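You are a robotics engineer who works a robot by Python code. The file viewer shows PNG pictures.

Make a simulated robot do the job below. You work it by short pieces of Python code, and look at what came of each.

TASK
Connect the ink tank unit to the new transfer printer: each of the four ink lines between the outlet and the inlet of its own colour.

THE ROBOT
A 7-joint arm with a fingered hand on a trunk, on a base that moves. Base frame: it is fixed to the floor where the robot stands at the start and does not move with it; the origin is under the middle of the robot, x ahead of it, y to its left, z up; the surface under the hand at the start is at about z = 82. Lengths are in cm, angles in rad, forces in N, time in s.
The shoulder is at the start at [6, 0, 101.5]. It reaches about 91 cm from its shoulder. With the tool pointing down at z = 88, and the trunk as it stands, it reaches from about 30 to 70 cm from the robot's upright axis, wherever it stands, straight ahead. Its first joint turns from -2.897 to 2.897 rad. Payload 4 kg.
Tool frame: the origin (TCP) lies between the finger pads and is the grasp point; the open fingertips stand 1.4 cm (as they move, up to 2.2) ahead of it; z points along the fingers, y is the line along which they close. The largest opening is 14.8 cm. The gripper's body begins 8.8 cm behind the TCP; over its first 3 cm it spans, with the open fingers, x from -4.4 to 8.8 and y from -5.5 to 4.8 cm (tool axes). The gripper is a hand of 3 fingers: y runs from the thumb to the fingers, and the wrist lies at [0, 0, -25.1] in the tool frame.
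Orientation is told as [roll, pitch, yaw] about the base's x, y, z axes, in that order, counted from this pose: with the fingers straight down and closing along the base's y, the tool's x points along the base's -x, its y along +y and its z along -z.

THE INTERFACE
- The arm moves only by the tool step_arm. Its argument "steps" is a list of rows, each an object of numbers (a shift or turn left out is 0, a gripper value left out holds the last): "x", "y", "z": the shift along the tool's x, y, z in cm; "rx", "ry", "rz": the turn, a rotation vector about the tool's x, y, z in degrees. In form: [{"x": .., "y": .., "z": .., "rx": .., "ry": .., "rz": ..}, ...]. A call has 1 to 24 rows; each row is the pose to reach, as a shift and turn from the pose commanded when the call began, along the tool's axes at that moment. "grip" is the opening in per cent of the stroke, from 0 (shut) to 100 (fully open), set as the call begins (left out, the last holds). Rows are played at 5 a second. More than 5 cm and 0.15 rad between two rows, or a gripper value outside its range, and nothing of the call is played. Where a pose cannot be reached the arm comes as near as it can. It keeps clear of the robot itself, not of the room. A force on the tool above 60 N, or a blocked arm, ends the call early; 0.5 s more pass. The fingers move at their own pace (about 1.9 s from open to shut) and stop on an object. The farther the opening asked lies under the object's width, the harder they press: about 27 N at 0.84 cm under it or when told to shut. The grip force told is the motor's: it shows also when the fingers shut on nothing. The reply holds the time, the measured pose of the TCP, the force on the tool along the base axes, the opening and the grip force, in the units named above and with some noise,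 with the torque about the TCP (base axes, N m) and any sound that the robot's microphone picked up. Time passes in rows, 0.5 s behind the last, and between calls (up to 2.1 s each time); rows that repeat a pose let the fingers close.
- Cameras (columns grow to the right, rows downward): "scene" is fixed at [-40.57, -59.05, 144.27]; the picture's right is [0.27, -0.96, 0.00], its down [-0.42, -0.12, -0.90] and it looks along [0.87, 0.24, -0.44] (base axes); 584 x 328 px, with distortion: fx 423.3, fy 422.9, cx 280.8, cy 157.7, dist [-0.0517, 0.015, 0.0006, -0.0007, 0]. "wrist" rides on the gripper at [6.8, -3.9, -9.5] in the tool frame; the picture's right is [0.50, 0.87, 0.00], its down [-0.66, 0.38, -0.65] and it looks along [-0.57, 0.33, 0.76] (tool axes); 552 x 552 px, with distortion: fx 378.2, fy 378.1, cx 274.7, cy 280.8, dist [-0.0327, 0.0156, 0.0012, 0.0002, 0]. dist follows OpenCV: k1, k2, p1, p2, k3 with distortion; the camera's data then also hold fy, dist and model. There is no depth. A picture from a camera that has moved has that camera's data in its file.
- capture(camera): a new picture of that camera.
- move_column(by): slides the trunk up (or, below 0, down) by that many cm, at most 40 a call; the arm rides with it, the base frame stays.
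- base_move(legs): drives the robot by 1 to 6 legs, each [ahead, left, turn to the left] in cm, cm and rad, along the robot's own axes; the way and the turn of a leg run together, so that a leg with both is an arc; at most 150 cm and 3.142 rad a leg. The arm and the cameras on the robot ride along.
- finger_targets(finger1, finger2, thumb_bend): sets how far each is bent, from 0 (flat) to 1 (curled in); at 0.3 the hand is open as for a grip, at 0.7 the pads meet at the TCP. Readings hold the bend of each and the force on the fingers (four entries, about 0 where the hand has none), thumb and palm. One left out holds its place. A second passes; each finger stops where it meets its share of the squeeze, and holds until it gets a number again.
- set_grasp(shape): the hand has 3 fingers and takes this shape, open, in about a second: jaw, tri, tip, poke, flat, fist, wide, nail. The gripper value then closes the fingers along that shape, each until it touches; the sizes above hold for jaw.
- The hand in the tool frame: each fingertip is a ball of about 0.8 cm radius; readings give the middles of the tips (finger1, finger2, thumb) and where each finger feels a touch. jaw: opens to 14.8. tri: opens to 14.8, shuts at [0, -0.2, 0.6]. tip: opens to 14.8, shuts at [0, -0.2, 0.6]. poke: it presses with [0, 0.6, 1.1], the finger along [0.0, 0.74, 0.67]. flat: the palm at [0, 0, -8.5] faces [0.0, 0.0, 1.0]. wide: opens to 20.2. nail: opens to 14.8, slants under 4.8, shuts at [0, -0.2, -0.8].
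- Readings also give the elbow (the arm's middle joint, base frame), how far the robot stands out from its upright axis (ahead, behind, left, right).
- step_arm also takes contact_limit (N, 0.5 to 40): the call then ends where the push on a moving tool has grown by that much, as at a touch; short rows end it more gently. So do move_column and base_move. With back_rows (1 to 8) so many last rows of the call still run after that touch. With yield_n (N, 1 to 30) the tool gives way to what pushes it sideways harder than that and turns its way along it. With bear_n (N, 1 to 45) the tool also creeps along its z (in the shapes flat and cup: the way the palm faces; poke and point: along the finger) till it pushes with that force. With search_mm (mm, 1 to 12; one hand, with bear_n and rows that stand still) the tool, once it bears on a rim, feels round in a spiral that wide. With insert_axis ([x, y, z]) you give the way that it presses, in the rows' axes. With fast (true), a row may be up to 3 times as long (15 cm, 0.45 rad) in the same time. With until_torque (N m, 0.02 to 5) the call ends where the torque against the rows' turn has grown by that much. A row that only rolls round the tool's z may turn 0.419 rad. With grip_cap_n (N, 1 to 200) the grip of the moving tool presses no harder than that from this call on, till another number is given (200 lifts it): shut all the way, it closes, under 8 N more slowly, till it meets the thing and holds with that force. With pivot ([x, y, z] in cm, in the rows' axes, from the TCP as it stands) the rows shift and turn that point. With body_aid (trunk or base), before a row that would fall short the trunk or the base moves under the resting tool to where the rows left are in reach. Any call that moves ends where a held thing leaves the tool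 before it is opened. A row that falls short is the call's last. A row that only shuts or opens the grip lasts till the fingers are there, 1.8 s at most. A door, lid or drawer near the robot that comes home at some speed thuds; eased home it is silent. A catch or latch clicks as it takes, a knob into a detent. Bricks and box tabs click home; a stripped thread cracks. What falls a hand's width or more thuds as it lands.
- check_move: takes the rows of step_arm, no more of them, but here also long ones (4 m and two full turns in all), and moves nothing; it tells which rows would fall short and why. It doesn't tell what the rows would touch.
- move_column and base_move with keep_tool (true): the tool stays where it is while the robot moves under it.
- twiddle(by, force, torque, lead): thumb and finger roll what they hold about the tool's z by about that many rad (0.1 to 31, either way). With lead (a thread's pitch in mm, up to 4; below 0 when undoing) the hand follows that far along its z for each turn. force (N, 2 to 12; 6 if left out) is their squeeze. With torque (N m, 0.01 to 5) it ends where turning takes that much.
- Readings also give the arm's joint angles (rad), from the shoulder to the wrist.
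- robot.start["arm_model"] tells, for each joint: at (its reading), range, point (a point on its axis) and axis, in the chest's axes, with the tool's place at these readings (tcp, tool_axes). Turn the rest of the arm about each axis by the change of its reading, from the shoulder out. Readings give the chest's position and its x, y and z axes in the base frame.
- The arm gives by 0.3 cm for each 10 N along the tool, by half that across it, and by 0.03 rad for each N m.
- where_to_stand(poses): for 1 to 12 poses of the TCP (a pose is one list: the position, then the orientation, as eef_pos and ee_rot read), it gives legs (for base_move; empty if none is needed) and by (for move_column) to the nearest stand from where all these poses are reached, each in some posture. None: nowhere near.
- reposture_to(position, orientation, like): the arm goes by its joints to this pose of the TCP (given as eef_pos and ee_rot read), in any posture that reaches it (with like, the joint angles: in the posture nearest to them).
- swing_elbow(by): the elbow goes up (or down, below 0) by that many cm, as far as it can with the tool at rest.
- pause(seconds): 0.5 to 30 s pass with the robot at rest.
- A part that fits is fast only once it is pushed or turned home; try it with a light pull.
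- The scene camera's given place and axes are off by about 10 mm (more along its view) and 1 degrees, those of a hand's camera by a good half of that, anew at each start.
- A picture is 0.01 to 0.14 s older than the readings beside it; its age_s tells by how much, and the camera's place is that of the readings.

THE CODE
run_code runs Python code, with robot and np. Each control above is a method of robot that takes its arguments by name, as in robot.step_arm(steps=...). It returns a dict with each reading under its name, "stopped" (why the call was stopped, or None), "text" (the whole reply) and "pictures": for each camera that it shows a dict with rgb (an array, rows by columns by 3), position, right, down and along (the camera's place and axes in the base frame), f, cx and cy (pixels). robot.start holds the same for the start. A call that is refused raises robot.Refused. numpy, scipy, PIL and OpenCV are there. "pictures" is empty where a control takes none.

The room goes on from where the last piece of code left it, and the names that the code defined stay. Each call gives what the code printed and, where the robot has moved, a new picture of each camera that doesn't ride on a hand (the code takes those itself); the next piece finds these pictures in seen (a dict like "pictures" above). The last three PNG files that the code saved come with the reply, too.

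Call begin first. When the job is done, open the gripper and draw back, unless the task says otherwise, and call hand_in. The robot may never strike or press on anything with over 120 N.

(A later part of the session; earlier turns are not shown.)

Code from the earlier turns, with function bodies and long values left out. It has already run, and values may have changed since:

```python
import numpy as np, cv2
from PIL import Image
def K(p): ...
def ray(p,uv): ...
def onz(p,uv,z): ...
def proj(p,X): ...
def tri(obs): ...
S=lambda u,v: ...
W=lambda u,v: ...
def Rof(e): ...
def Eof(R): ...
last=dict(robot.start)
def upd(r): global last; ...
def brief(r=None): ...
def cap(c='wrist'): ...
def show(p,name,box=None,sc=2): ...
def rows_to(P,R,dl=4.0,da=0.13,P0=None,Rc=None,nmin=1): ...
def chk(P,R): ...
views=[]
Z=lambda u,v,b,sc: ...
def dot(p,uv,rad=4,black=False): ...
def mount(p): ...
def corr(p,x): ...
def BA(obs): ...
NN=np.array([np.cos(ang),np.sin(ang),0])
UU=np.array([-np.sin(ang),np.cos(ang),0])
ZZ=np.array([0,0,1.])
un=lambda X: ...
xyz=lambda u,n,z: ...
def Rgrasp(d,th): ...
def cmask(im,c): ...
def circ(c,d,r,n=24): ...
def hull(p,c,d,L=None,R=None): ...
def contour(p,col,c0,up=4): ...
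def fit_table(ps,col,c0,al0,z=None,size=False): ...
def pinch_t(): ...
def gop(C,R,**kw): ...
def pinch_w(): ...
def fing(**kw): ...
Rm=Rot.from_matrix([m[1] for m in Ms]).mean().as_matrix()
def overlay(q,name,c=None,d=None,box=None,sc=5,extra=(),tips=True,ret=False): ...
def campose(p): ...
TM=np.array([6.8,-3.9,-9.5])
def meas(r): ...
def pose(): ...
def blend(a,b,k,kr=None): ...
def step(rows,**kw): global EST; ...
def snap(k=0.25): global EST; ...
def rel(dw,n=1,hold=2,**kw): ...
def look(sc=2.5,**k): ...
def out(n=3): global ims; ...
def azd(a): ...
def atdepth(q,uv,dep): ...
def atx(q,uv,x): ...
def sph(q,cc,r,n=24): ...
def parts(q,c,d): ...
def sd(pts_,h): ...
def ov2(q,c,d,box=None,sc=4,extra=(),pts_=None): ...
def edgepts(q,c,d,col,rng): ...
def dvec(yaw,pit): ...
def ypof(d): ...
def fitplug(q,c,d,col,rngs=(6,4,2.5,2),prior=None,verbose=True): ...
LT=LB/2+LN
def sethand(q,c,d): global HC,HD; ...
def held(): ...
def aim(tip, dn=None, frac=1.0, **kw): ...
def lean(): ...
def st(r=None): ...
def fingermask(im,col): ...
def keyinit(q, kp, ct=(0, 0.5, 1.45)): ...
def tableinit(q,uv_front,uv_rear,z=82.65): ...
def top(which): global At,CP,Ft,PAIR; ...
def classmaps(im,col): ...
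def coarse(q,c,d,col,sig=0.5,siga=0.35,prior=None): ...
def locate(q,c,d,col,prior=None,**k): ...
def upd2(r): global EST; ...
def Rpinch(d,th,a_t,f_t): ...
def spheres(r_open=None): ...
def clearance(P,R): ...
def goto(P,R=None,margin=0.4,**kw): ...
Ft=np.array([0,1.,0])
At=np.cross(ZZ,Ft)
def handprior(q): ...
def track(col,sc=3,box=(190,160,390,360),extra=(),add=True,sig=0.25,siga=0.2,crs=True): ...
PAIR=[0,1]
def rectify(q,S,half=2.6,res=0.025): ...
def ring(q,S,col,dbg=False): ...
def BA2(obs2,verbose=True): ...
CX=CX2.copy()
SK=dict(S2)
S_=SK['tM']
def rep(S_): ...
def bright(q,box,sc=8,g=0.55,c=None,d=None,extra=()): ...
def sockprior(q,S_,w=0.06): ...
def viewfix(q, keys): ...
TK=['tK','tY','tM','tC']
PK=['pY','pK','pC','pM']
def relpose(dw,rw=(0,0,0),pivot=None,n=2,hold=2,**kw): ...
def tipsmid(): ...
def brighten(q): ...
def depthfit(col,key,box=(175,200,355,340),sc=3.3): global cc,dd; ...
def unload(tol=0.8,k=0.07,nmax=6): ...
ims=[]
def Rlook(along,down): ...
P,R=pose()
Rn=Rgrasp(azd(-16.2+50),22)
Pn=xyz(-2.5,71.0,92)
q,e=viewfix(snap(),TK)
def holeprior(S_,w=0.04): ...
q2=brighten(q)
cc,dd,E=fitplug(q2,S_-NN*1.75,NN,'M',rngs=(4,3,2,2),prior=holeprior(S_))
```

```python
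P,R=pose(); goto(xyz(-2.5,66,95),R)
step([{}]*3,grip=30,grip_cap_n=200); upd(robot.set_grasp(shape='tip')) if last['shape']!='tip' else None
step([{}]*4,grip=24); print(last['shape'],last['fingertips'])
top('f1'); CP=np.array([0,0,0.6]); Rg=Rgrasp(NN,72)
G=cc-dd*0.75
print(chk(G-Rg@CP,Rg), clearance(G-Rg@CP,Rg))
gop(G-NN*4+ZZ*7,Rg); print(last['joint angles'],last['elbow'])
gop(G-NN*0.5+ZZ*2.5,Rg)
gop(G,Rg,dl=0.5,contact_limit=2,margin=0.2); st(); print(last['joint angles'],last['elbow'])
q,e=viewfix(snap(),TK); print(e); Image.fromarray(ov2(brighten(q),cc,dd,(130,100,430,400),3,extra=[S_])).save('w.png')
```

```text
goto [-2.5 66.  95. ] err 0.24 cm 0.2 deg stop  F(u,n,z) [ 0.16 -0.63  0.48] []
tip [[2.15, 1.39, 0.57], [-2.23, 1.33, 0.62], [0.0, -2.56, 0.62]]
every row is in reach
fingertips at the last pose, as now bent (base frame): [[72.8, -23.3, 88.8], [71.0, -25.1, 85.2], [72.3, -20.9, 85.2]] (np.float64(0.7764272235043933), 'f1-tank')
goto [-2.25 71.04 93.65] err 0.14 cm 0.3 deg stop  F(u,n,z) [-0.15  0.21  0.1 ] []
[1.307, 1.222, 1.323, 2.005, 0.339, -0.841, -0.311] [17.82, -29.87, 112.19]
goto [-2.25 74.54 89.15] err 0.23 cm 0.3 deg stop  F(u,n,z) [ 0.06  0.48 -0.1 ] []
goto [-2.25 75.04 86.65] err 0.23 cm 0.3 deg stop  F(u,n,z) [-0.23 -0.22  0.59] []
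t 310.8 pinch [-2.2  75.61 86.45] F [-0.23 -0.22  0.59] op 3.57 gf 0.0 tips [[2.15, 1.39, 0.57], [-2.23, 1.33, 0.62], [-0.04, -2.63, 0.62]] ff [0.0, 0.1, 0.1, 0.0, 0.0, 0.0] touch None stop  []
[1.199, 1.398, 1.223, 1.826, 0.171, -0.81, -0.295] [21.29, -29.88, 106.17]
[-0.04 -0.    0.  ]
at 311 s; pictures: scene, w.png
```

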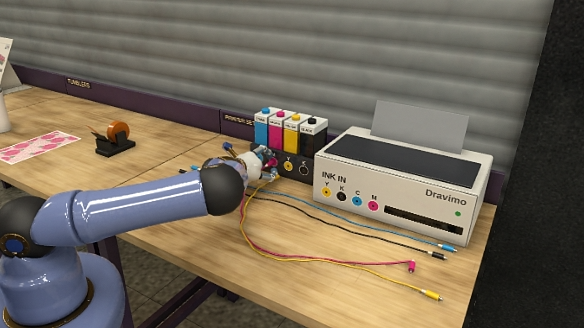

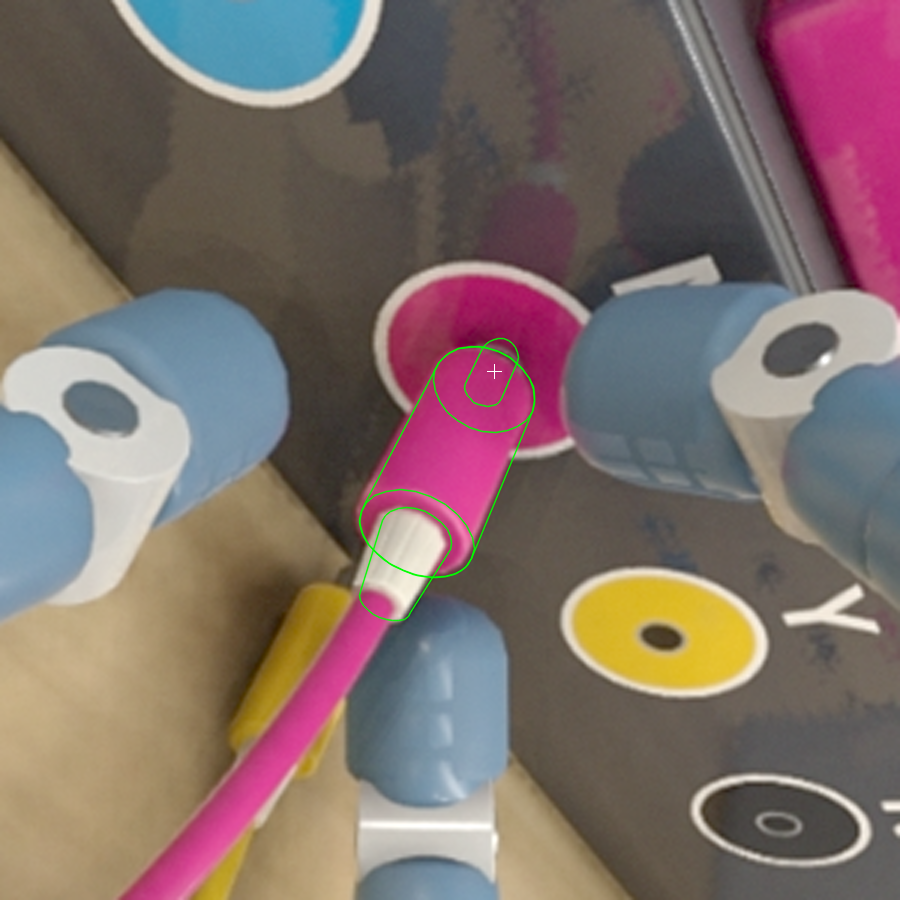

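```python
rel(NN*0.15); step([{}]*8,grip=0,grip_cap_n=18); upd(robot.pause(seconds=1)); st(); ims=[]
def lookb(box=(170,140,390,360),sc=2.7):
    q,e=viewfix(snap(),TK if pose()[0]@UU>-20 else PK); ims.append(ov2(brighten(q),None,None,box,sc)); return q,e
print(lookb()[1])
def latnull(k=0.05):
    F=np.array(last.get('mean force',last['ft_force'])); F=F-NN*(F@NN); return np.clip(F*k,-0.2,0.2)
for i in range(5):
    r=rel(NN*0.18+latnull(),n=2,hold=3); st(); print('   T',un(np.array(last['torque'])*100),lookb()[1])
    if 'click' in r['text'] or -np.array(r['mean force'])@NN>22: break
out()
```

```text
t 315.5 pinch [-2.24 75.75 86.43] F [-1.97  1.67  0.81] op 1.0 gf 17.5 tips [[0.94, 0.67, 0.5], [-0.87, 0.48, 0.63], [0.04, -1.24, 0.47]] ff [13.4, 16.5, 0.0, 0.0, 14.2, 0.0] touch [[0.8, 0.31, 0.74], [-0.53, 0.19, 0.54], [0.01, -0.72, 0.35]] stop  []
[-0.07  0.   -0.03]
t 316.6 pinch [-2.38 75.9  86.46] F [-1.14 -2.85  0.75] op 1.03 gf 17.3 tips [[1.03, 0.53, 0.5], [-0.86, 0.52, 0.58], [0.04, -1.24, 0.47]] ff [14.0, 17.4, 0.1, 0.0, 16.4, 0.0] touch [[0.62, 0.31, 0.65], [-0.52, 0.24, 0.51], [0.04, -0.68, 0.39]] stop  []
   T [ 1.24  0.68 -7.  ] [-0.02  0.   -0.02]
t 317.7 pinch [-2.39 76.04 86.5 ] F [-0.75 -6.08 -0.18] op 1.1 gf 18.1 tips [[0.98, 0.57, 0.38], [-0.86, 0.52, 0.58], [0.04, -1.24, 0.47]] ff [14.2, 18.4, 0.1, 0.0, 17.8, 0.1] touch [[0.69, 0.19, 0.68], [-0.61, 0.12, 0.46], [-0.04, -0.75, 0.4]] stop  []
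   T [ 0.  0. -4.] [ 0.06 -0.    0.03]
t 318.9 pinch [-2.38 76.14 86.5 ] F [-1.34 -8.88  0.27] op 1.11 gf 17.7 tips [[0.98, 0.57, 0.38], [-0.86, 0.52, 0.58], [0.04, -1.24, 0.47]] ff [14.3, 18.6, 0.1, 0.0, 18.1, 0.1] touch [[0.72, 0.2, 0.6], [-0.63, 0.07, 0.49], [0.04, -0.65, 0.4]] stop  []
   T [ 3.44  1.08 -3.  ] [ 0.08 -0.    0.07]
t 320.0 pinch [-2.42 76.2  86.53] F [ -0.76 -11.37   0.08] op 1.14 gf 18.0 tips [[0.98, 0.57, 0.38], [-0.88, 0.33, 0.46], [0.04, -1.24, 0.47]] ff [14.7, 18.4, 0.0, 0.0, 18.5, 0.0] touch [[0.72, 0.24, 0.62], [-0.49, 0.06, 0.42], [0.01, -0.86, 0.47]] stop  []
   T [ 3.16  0.12 -1.  ] [ 0.05 -0.    0.05]
t 321.1 pinch [-2.46 76.31 86.54] F [ 0.19 -9.01  0.  ] op 1.14 gf 18.4 tips [[1.02, 0.49, 0.48], [-0.88, 0.33, 0.46], [0.04, -1.24, 0.47]] ff [14.1, 17.5, 0.0, 0.0, 18.6, 0.0] touch [[0.63, 0.22, 0.62], [-0.65, 0.05, 0.51], [0.0, -0.81, 0.41]] stop  ['heard: snap']
   T [ 2.88 -0.84  1.  ] [ 0.03 -0.    0.  ]
at 321 s; pictures: scene, w.png
```

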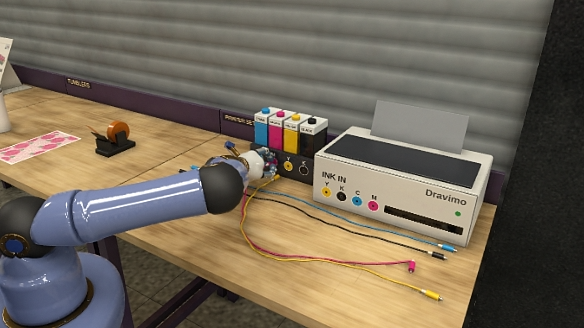

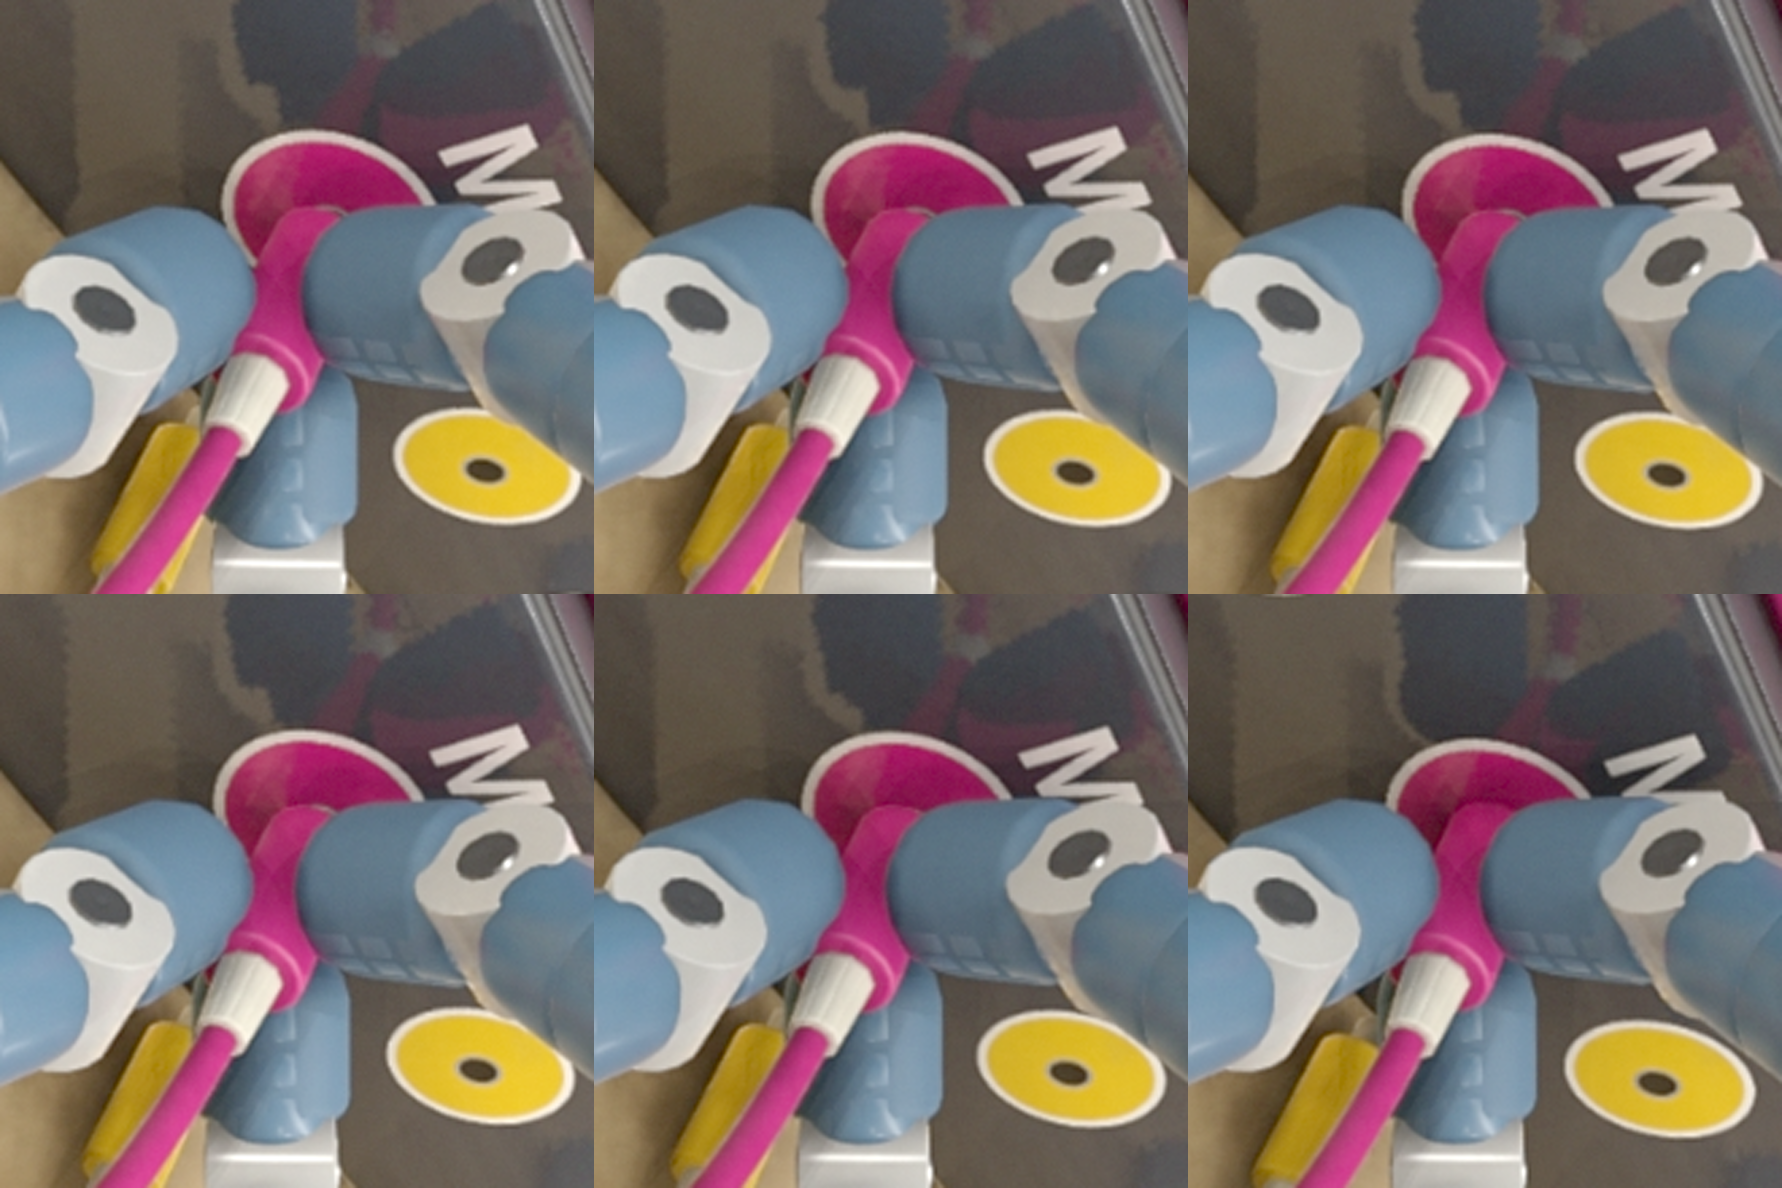

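```python
for i in range(2):
    r=rel(NN*0.15+latnull(),n=2,hold=3); st()
unload(); 
for i in range(2):
    r=rel(-NN*0.12,n=1,hold=3); st()
unload(nmax=3)
step([{}]*5,grip=22); st()
q,e=viewfix(snap(),TK); q2=brighten(q); cc,dd,E=fitplug(q2,S_-NN*1.35,NN,'M',rngs=(4,3,2,2),prior=holeprior(S_)); print('depth',(cc+dd*LT-S_)@NN)
Image.fromarray(ov2(q2,cc,dd,(200,170,380,350),5,pts_=E)).save('w.png')
```

```text
t 322.2 pinch [-2.43 76.46 86.57] F [-0.53 -9.61  0.34] op 1.14 gf 17.8 tips [[1.02, 0.49, 0.48], [-0.88, 0.33, 0.46], [0.04, -1.24, 0.47]] ff [14.3, 17.5, 0.0, 0.1, 18.7, 0.0] touch [[0.72, 0.17, 0.58], [-0.64, 0.12, 0.42], [-0.05, -0.72, 0.37]] stop  []
t 323.3 pinch [-2.45 76.56 86.58] F [ -0.73 -12.54  -0.59] op 1.13 gf 17.5 tips [[1.02, 0.49, 0.48], [-0.88, 0.33, 0.46], [0.04, -1.24, 0.47]] ff [15.0, 18.6, 0.0, 0.1, 19.4, 0.0] touch [[0.66, 0.2, 0.55], [-0.61, 0.11, 0.62], [0.02, -0.78, 0.42]] stop  []
   F [-0.83 -2.52  1.56] T [-6.32 -0.25 -7.  ]
   F [-0.41  1.    0.22] T [-2.48 -1.36 -3.  ]
   F [-0.24  1.33 -0.16] T [-1.52 -1.64 -2.  ]
   F [ 0.59 -1.33 -0.44] T [-3.16 -0.12 -2.  ]
   F [-0.92  1.08  0.52] T [-1.92  0.56 -6.  ]
   F [-0.83  0.45  1.16] T [-1.52 -1.64 -2.  ]
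t 330.4 pinch [-2.54 76.3  86.55] F [-0.71  3.06  0.77] op 1.16 gf 18.3 tips [[1.02, 0.62, 0.48], [-0.94, 0.53, 0.61], [0.08, -1.24, 0.35]] ff [13.6, 17.0, 0.1, 0.1, 16.9, 0.0] touch [[0.68, 0.25, 0.63], [-0.47, 0.17, 0.53], [0.0, -0.76, 0.41]] stop  []
t 331.5 pinch [-2.55 76.21 86.56] F [-0.48  5.04  0.07] op 1.16 gf 18.0 tips [[1.02, 0.62, 0.48], [-0.94, 0.53, 0.61], [0.03, -1.2, 0.49]] ff [12.6, 16.6, 0.0, 0.0, 16.9, 0.0] touch [[0.69, 0.23, 0.62], [-0.46, 0.09, 0.45], [0.01, -0.73, 0.46]] stop  []
   F [-1.01 -1.65  0.96] T [-2.6  1.8  0. ]
   F [-0.56 -0.98 -1.18] T [ 0.96 -0.28 -4.  ]
   F [0.67 1.53 0.51] T [-4.4 -0.8  0. ]
t 336.2 pinch [-2.6  76.33 86.54] F [0.09 0.28 0.12] op 3.23 gf 0.0 tips [[2.17, 1.13, 0.59], [-2.06, 1.13, 0.52], [-0.03, -2.43, 0.59]] ff [0.1, 0.0, 0.0, 0.0, 0.1, 0.0] touch None stop  []
fit M centre [-2.46 76.8  86.54] tool [ 0.22 -0.11  1.06] yaw -0.9 pitch -2.5 tip [-2.5  79.05 86.44] med 0.24 [157, 3, 63]
depth 0.9486526234115955
at 336 s; pictures: scene, w.png
```

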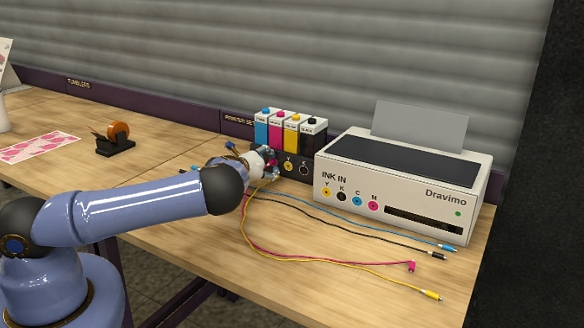

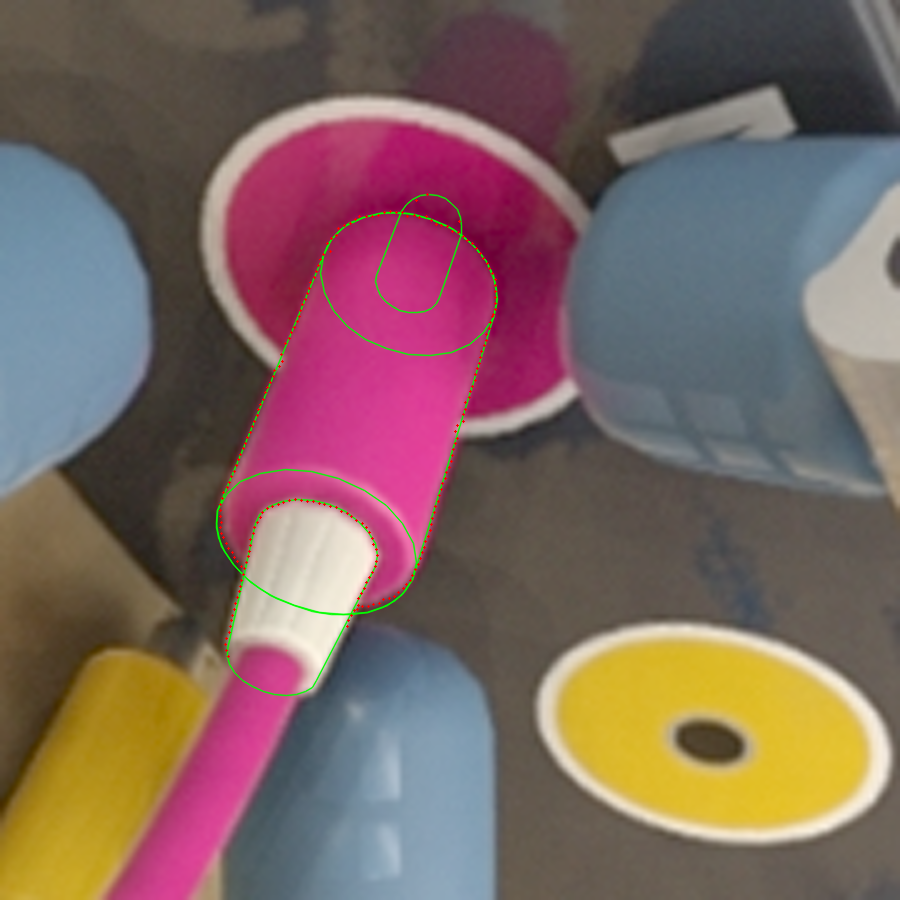

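```python
P,R=pose(); goto(P-NN*2.0+ZZ*0.5,R,dl=0.7); goto(P-NN*5+ZZ*8,R,dl=1.5)
step([{}]*3,grip=100)
gop(xyz(-6,62,102),Rgrasp(NN,40)); print(last['joint angles'],last['elbow'])
def topview(qs,u0,u1,n0,n1,res=0.06,z=82.3,grid=5):
    us=np.arange(u1,u0,-res); ns=np.arange(n1,n0,-res); A,B=np.meshgrid(us,ns)
    X=np.outer(A.ravel(),UU)+np.outer(B.ravel(),NN)+ZZ*z; out_=np.zeros((len(ns),len(us),3),np.uint8)
    for q in qs:
        cam=(X-q['position']); dep=cam@q['along']; ok=(dep>1)&(np.abs(cam@q['right'])<0.85*dep)&(np.abs(cam@q['down'])<0.85*dep)
        uv=np.full((len(X),2),-10,np.float32); uv[ok]=proj(q,X[ok]); uv=uv.reshape(len(ns),len(us),2)
        im=cv2.remap(q['rgb'],uv[...,0],uv[...,1],cv2.INTER_CUBIC); m=(uv[...,0]>0)&(uv[...,1]>0)&(uv[...,0]<q['rgb'].shape[1]-1)&(uv[...,1]<q['rgb'].shape[0]-1)
        out_[m]=im[m]
    for u in range(int(np.ceil(u0/grid))*grid,int(u1)+1,grid):
        for n in range(int(np.ceil(n0/grid))*grid,int(n1)+1,grid):
            p_=(int((u1-u)/res),int((n1-n)/res)); cv2.drawMarker(out_,p_,(255,255,255),cv2.MARKER_CROSS,7,1)
            if u%10==0 and n%10==0: cv2.putText(out_,'%d,%d'%(u,n),(p_[0]+4,p_[1]-4),0,0.45,(255,255,255),1,cv2.LINE_AA)
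    return out_
q=snap(); show(q,'w0.png',None,1.5)
Image.fromarray(topview([q],-30,15,45,82,0.04)).save('w.png')
```

```text
goto [-2.6  73.75 87.24] err 0.12 cm 0.1 deg stop  F(u,n,z) [ 0.1  -0.12 -0.04] []
goto [-2.6  70.75 94.74] err 0.15 cm 0.1 deg stop  F(u,n,z) [-0.53  0.03  0.03] []
goto [ -6.    61.61 102.46] err 0.26 cm 0.5 deg stop  F(u,n,z) [ 0.17 -0.66  0.52] []
[1.548, 0.667, 1.499, 1.864, 2.004, -0.695, -1.41] [9.77, -20.95, 127.68]
at 343 s; pictures: scene, w0.png, w.png
```

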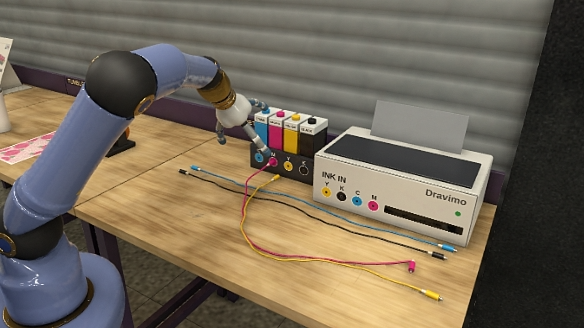

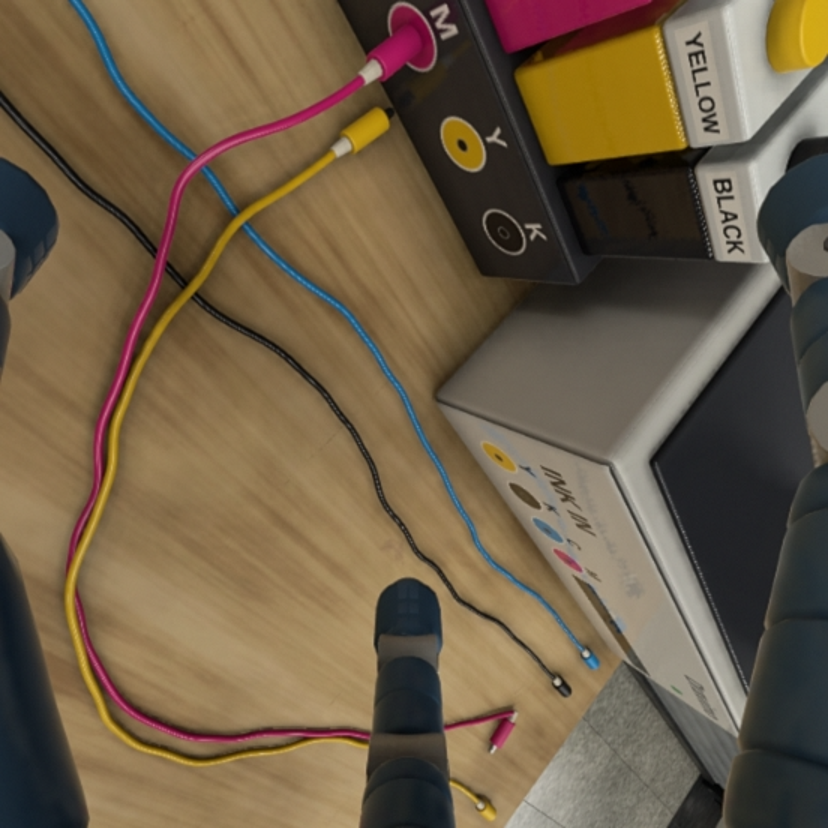

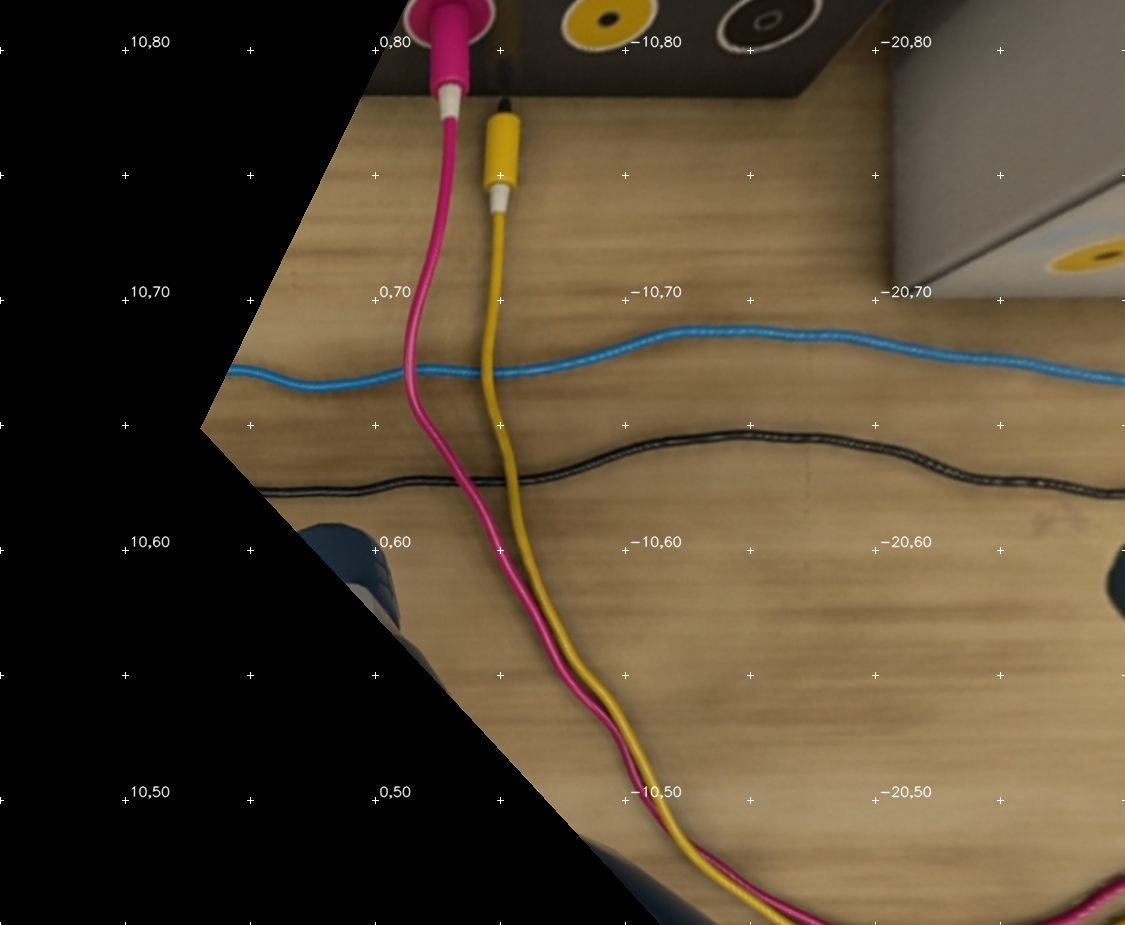

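```python
def pinchshape(b=0.625):
    global PAIR
    step([{}]*4,grip=25,grip_cap_n=200); fing(finger1=b,finger2=b,thumb_bend=1.0); upd(robot.pause(seconds=1)); Bmode()
def Bmode():
    global Ft,At,CP,PAIR
    Ft=np.array([0,1.,0]); At=np.cross(ZZ,Ft); CP=np.array([0,0.7,0.6]); PAIR=[0,1]
pinchshape(0.69); print(last['fingertips'])
CP=np.array([0,0.5,0.6]); Rg=Rgrasp(UU,25); T=xyz(-4.9,70.6,83.4)
print(chk(T-Rg@CP+[0,0,8],Rg)); print(clearance(T-Rg@CP,Rg),clearance(T-Rg@CP-UU*4-NN*2,Rg))
r=robot.reposture_to(position=[float(v) for v in xyz(-6,62,100)],orientation=[float(v) for v in Eof(Rg)],like=[-0.3,0.8,-0.9,1.6,0.9,1.1,-2.2]); upd2(r); print(r['stopped'],last['joint angles'],last['elbow'],un(pose()[0]))
print(chk(T-Rg@CP,Rg))
```

```text
{'finger1': 0.69, 'finger2': 0.69, 'thumb_bend': 1.0} -> [0.69, 0.69, 1.0] [[0.91, 0.48, 0.57], [-0.92, 0.56, 0.5], [0.04, 2.76, -3.6]] [0.0, 0.0, 0.1, 0.0, 0.0, 0.0] gf 0.0 F [-1.1, 1.1, -0.3] None
[[0.91, 0.48, 0.57], [-0.92, 0.56, 0.5], [0.01, 2.83, -4.19]]
would fall short: row 1 (row 1: joint 7 at its end (1 is at the shoulder); short by 7.0 cm and 1.257 rad; no clear posture reaches the last pose from here; it does with the base 10.0 cm ahead and 0.0 to the left; it does with the tool turned by [0.262, -0.419, -0.157] rad about the base axes; with body_aid the robot looks for a place from which the rows are in reach)
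fingertips at the last pose, as now bent (base frame): [[65.6, -24.1, 91.3], [67.3, -24.6, 91.3], [66.5, -24.3, 96.6]]
(np.float64(2.5695582639999968), 'f2mid-tank') (np.float64(1.3399379807946974), 'flange-printer')
None [0.389, 0.827, -0.476, 0.883, 0.733, 1.689, -2.032] [30.53, -11.7, 121.49] [-6.07 62.09 99.96]
would fall short: row 1 (row 1: the arm is stretched; short by 2.3 cm and 0.0 rad; no clear posture reaches the last pose from here; it does with the base 10.0 cm ahead and 0.0 to the left; it does with the tool turned by [-0.07, -0.227, -0.105] rad about the base axes; with body_aid the robot looks for a place from which the rows are in reach)
fingertips at the last pose, as now bent (base frame): [[65.5, -24.0, 83.4], [67.2, -24.5, 83.4], [66.4, -24.0, 88.4]]
at 351 s; pictures: scene
```

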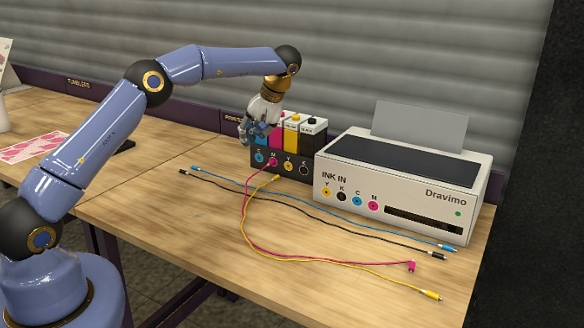

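```python
step([{}]*4,grip=100)
Rn=Rof([0,0,2.2-2*np.pi]); 
Pn=xyz(-22,34,108)
r=robot.reposture_to(position=[float(v) for v in Pn],orientation=[float(v) for v in Eof(Rof([0,0,1.6]))]); upd2(r); print(r['stopped'],last['joint angles'],last['elbow'],un(pose()[0]),last['stands out'])
q=snap(); show(q,'w.png',None,2); print(un(q['position']),un(q['along']))
```

```text
None [0.742, 0.019, -0.243, 1.723, 0.003, 1.4, 2.129] [8.67, -3.42, 134.9] [-21.98  34.05 107.91] [35.7, 28.5, 31.8, 39.9]
[-27.17  39.73 117.18] [ 0.43 -0.49 -0.76]
at 358 s; pictures: scene, w.png
```

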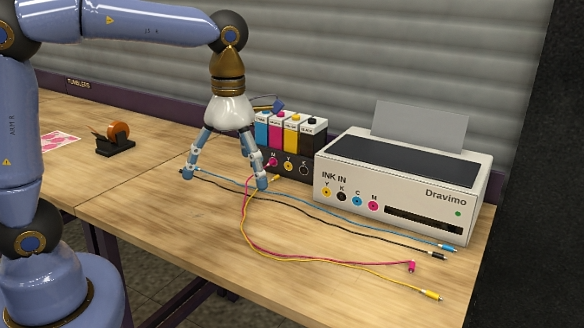

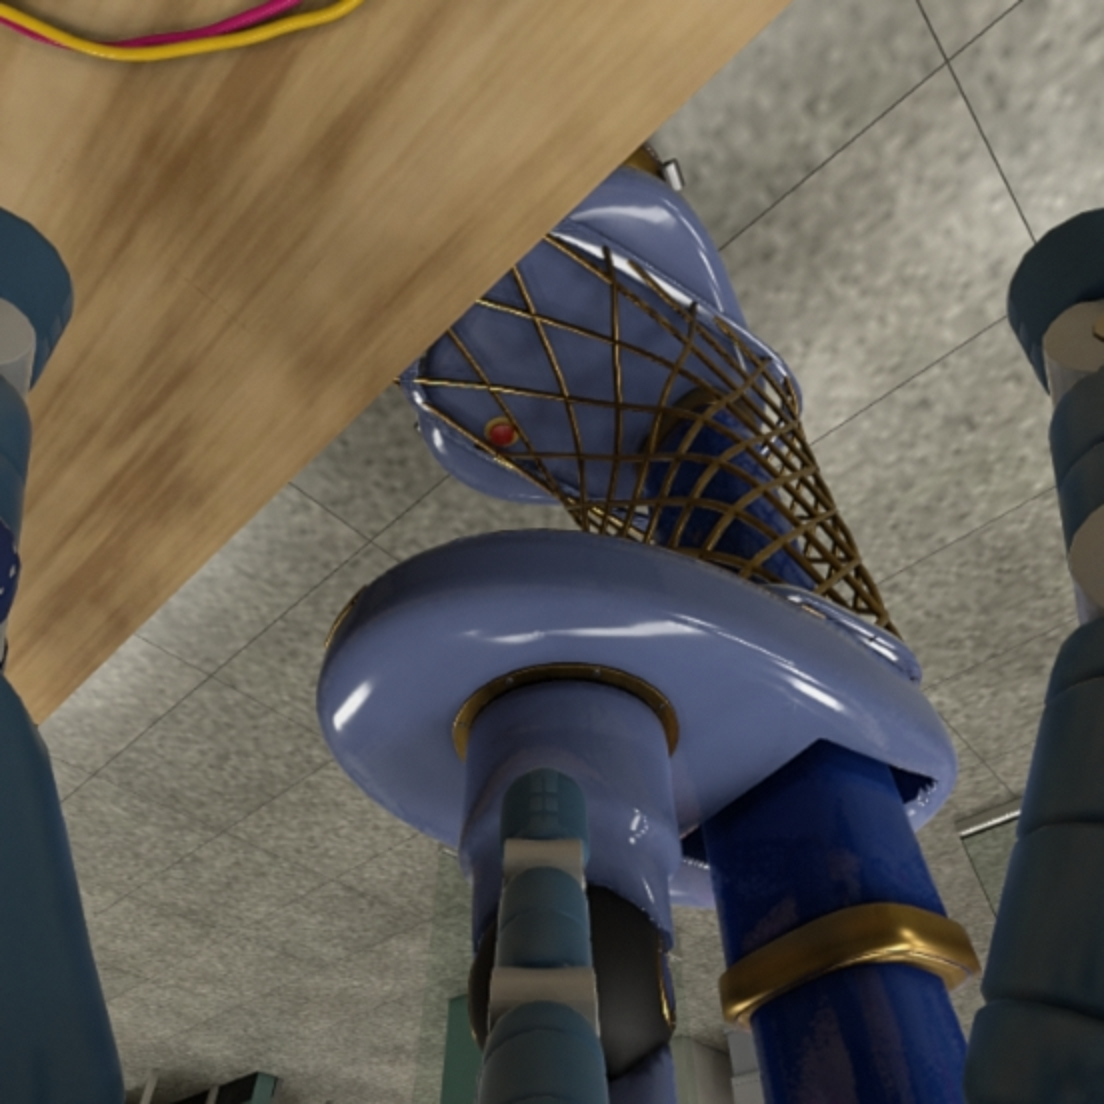

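```python
for uv in [(320,690),(335,630),(400,565),(540,530)]:
    print([un(onz(q,W(*uv),z)) for z in (76,80,84)])
for uv in [(790,0),(400,378),(40,725)]: print('edge',un(onz(q,W(*uv),82)))
for uv in [(650,140),(680,180),(400,380),(450,490)]: print('base',un(onz(q,W(*uv),15)),un(onz(q,W(*uv),30)))
s=cap('scene')
for uv in [(145,327),(205,283),(222,296),(240,298),(130,327),(100,235)]: print('frame',[un(onz(s,uv,z)) for z in (0,10,20)])
show(s,'s0.png',(40,190,300,328),5)
```

```text
[array([19.96, 15.86, 76.  ]), array([15.38, 18.17, 80.  ]), array([10.8 , 20.49, 84.  ])]
[array([13.23, 19.44, 76.  ]), array([ 9.3 , 21.41, 80.  ]), array([ 5.38, 23.38, 84.  ])]
[array([ 4.39, 20.39, 76.  ]), array([ 1.33, 22.27, 80.  ]), array([-1.74, 24.15, 84.  ])]
[array([-5.2 , 15.95, 76.  ]), array([-7.33, 18.26, 80.  ]), array([-9.47, 20.57, 84.  ])]
edge [-32.68  31.86  82.  ]
edge [-9.8  31.44 82.  ]
edge [32.14 31.19 82.  ]
base [-23.24  16.09  15.  ] [-23.81  19.56  30.  ]
base [-23.28   9.97  15.  ] [-23.85  14.34  30.  ]
base [23.54 15.45 15.  ] [16.09 19.01 30.  ]
base [32.61 -3.12 15.  ] [23.83  3.17 30.  ]
frame [array([49.68, 57.09,  0.  ]), array([41.52, 51.58, 10.  ]), array([33.36, 46.06, 20.  ])]
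frame [array([45.66, 91.62,  0.  ]), array([37.78, 83.71, 10.  ]), array([29.9, 75.8, 20. ])]
frame [array([33.2 , 89.18,  0.  ]), array([26.18, 81.44, 10.  ]), array([19.16, 73.7 , 20.  ])]
frame [array([25.3, 92.6,  0. ]), array([18.83, 84.62, 10.  ]), array([12.36, 76.64, 20.  ])]
frame [array([55.14, 53.61,  0.  ]), array([46.61, 48.33, 10.  ]), array([38.07, 43.06, 20.  ])]
frame [array([122.06,  89.44,   0.  ]), array([108.89,  81.68,  10.  ]), array([95.71, 73.92, 20.  ])]
at 358 s; pictures: s0.png
```

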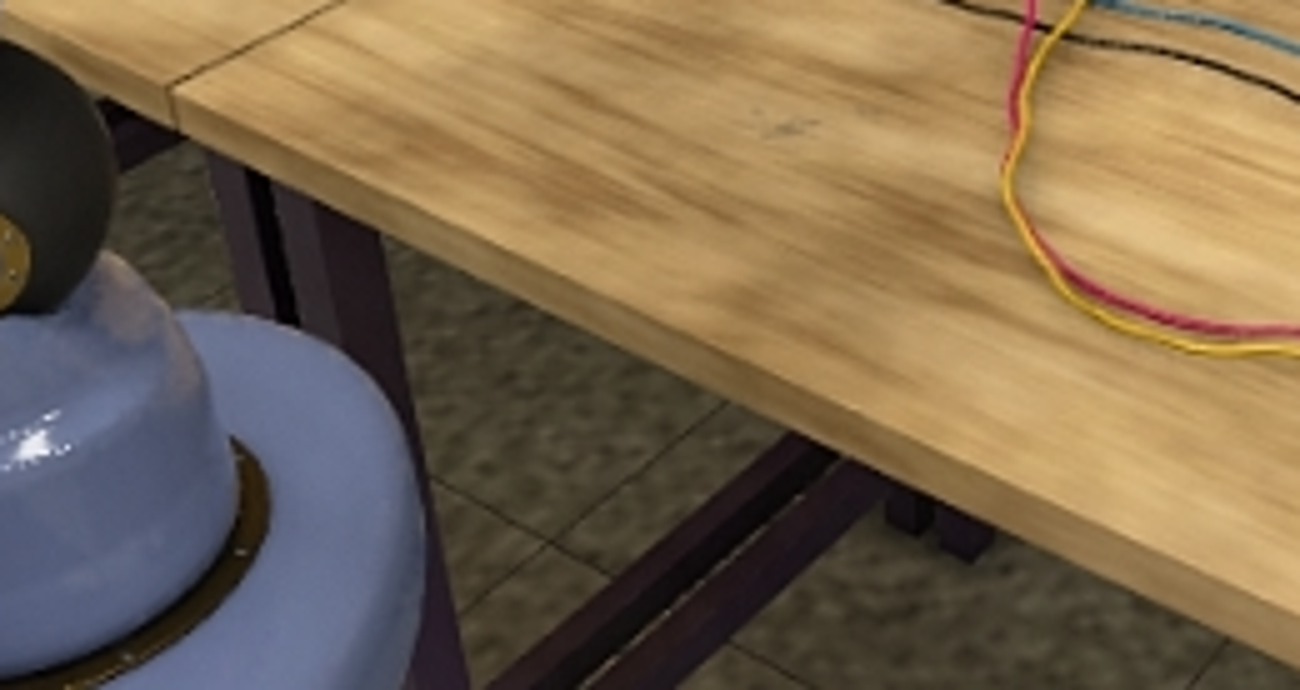

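```python
goto(xyz(-5,40,110),pose()[1])
r=robot.base_move(legs=[[0,0,-0.283],[5,-12,0]],contact_limit=10); upd2(r); print(r['stopped'],last['robot x, y, heading'],last['stands out'],un(np.array(last['chest position'])))
r=robot.reposture_to(position=[float(v) for v in xyz(-12,56,100)],orientation=[float(v) for v in Eof(Rof([0,0,-0.8]))],like=[-0.5,0.6,-1.0,1.7,0.6,1.2,-1.3]); upd2(r); print(r['stopped'],last['joint angles'],last['elbow'])
step([{}]*3); n0=len(views); snap()
for P,e in [(xyz(-24,56,96),[0.1,-0.3,-0.9]),(xyz(-18,60,94),[0,-0.3,-0.2]),(xyz(-6,64,94),[0,-0.3,-1.3])]:
    goto(P,Rof(e),hold=3); snap()
for i in range(n0,len(views)):
    q_=corr(views[i],CX)
    for k in SK:
        o=ring(q_,SK[k],k[1])
        if o is not None and o[2]>0.6: print(i,k,un(o[0]-SK[k]),'r %.2f seen %.2f rms %.3f'%o[1:])
Image.fromarray(np.hstack([ov2(corr(v,CX),None,None,(0,0,552,552),1,extra=list(SK.values())) for v in views[-3:]])).save('w.png')
```

```text
goto [ -5.  40. 110.] err 0.44 cm 0.1 deg stop  F(u,n,z) [0.47 0.06 0.11] []
None [1.67, -13.18, -0.28] [46.3, 33.2, 31.8, 27.3] [-12.08   4.97 101.4 ]
None [-0.703, 0.435, -0.946, 1.616, 0.367, 1.281, -1.356] [23.1, -10.8, 131.0]
goto [-24.  56.  96.] err 0.36 cm 0.3 deg stop  F(u,n,z) [-0.31  0.2  -0.18] []
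goto [-18.  60.  94.] err 0.37 cm 0.3 deg stop  F(u,n,z) [ 0.15  0.34 -0.13] []
goto [-6. 64. 94.] err 0.17 cm 0.2 deg stop  F(u,n,z) [-0.01 -0.05  0.11] []
126 tK [ 0.13 -0.   -0.03] r 1.37 seen 0.97 rms 0.009
126 tY [0.12 0.   0.02] r 1.35 seen 0.99 rms 0.009
126 tM [0.11 0.   0.06] r 1.36 seen 0.85 rms 0.009
126 tC [ 0.06 -0.    0.11] r 1.36 seen 0.99 rms 0.014
126 pY [ 0.1   0.   -0.02] r 1.37 seen 1.00 rms 0.012
126 pK [ 0.14 -0.    0.01] r 1.37 seen 1.00 rms 0.015
127 tK [0.   0.   0.07] r 1.37 seen 1.00 rms 0.006
127 tY [-0.01  0.    0.11] r 1.36 seen 0.99 rms 0.009
127 pY [-0.08 -0.    0.04] r 1.38 seen 1.00 rms 0.005
127 pK [-0.06 -0.    0.04] r 1.39 seen 1.00 rms 0.007
127 pC [-0.04  0.    0.05] r 1.37 seen 1.00 rms 0.007
127 pM [ 0.   -0.    0.06] r 1.37 seen 1.00 rms 0.008
128 tK [ 0.08 -0.    0.1 ] r 1.38 seen 1.00 rms 0.009
128 tY [ 0.04 -0.    0.14] r 1.35 seen 1.00 rms 0.011
128 tM [-0.01 -0.    0.16] r 1.36 seen 0.85 rms 0.011
128 tC [-0.11  0.    0.19] r 1.34 seen 1.00 rms 0.016
128 pY [0.07 0.   0.12] r 1.38 seen 1.00 rms 0.005
129 tK [ 0.08 -0.    0.06] r 1.38 seen 1.00 rms 0.008
129 tY [ 0.1  -0.    0.11] r 1.38 seen 1.00 rms 0.005
129 tM [ 0.09 -0.    0.15] r 1.39 seen 0.89 rms 0.011
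129 pY [0.1  0.   0.06] r 1.35 seen 1.00 rms 0.022
129 pK [0.19 0.   0.09] r 1.35 seen 1.00 rms 0.023
129 pC [ 0.28 -0.    0.1 ] r 1.35 seen 1.00 rms 0.015
129 pM [0.39 0.   0.11] r 1.36 seen 0.78 rms 0.022
at 377 s; pictures: scene, w.png
```

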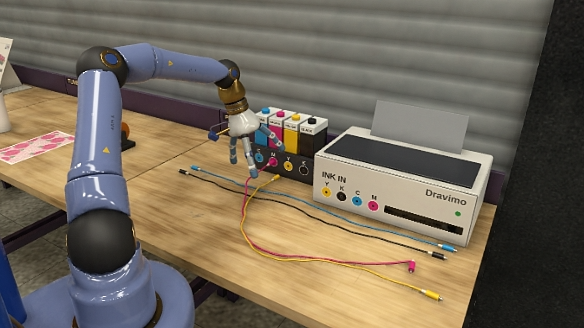

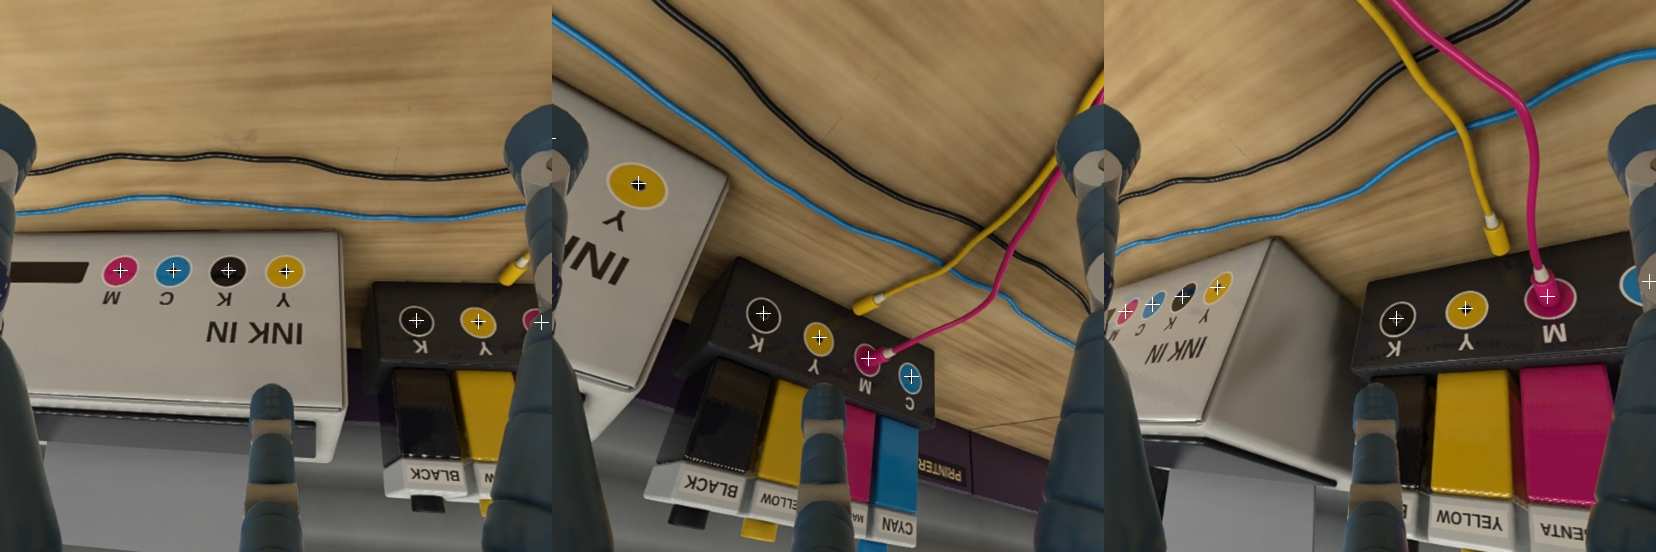

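```python
def recal():
    global CX,SK
    o2={k:[] for k in SK}
    for i,v in enumerate(views):
        if i>0 and np.linalg.norm(v['position']-views[i-1]['position'])<1.0: continue
        q_=corr(v,CX)
        for k in o2:
            o=ring(q_,SK[k],k[1])
            if o is not None and o[2]>0.8 and o[3]<0.02: o2[k].append((i,proj(q_,o[0])[0]))
    CX,SK=BA2(o2,False)
recal(); print({k:un(v) for k,v in SK.items()})
pinchshape(0.69); CP=np.array([0,0.5,0.55]); Rg=Rgrasp(UU,25); T=xyz(-4.8,70.6,83.3)
gop(T-NN*5+ZZ*10,Rg); gop(T+ZZ*2.5-UU*0.6,Rg); print(last['joint angles'])
q=snap(); Image.fromarray(ov2(q,None,None,(0,0,552,552),2,extra=[xyz(-4.85,n_,82.3) for n_ in (69.7,70.6,71.5)])).save('w.png')
```

```text
mount [-0.01 -0.14  0.23] [0.17 0.3  0.03] sd [0.03 0.05 0.04] [0.08 0.07 0.08]
tK [-13.45  78.12  86.49] pM [-38.62  70.08  86.46] slope -0.0008246048521127028 sd [0.02 0.03 0.04 0.03 0.06 0.06]

pix rms 0.19521303150511235
{'tK': array([-13.45,  78.12,  86.49]), 'tY': array([-7.95, 78.12, 86.49]), 'tM': array([-2.45, 78.11, 86.49]), 'tC': array([ 3.05, 78.11, 86.49]), 'pY': array([-25.12,  70.07,  86.46]), 'pK': array([-29.62,  70.07,  86.46]), 'pC': array([-34.12,  70.08,  86.46]), 'pM': array([-38.62,  70.08,  86.46])}
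{'finger1': 0.69, 'finger2': 0.69, 'thumb_bend': 1.0} -> [0.69, 0.69, 1.0] [[0.84, 0.52, 0.59], [-0.9, 0.42, 0.58], [0.05, 2.78, -3.59]] [0.0, 0.0, 0.0, 0.1, 0.0, 0.0] gf 0.1 F [0.4, 0.1, 0.9] None
goto [-5.49 65.6  93.59] err 0.26 cm 0.3 deg stop  F(u,n,z) [-0.03 -0.01  0.16] []
goto [-6.09 70.6  86.09] err 0.16 cm 0.2 deg stop  F(u,n,z) [-0.18  0.57 -0.01] []
[-0.155, 0.962, -0.478, 1.089, 0.85, 1.34, -2.002]
at 386 s; pictures: scene, w.png
```

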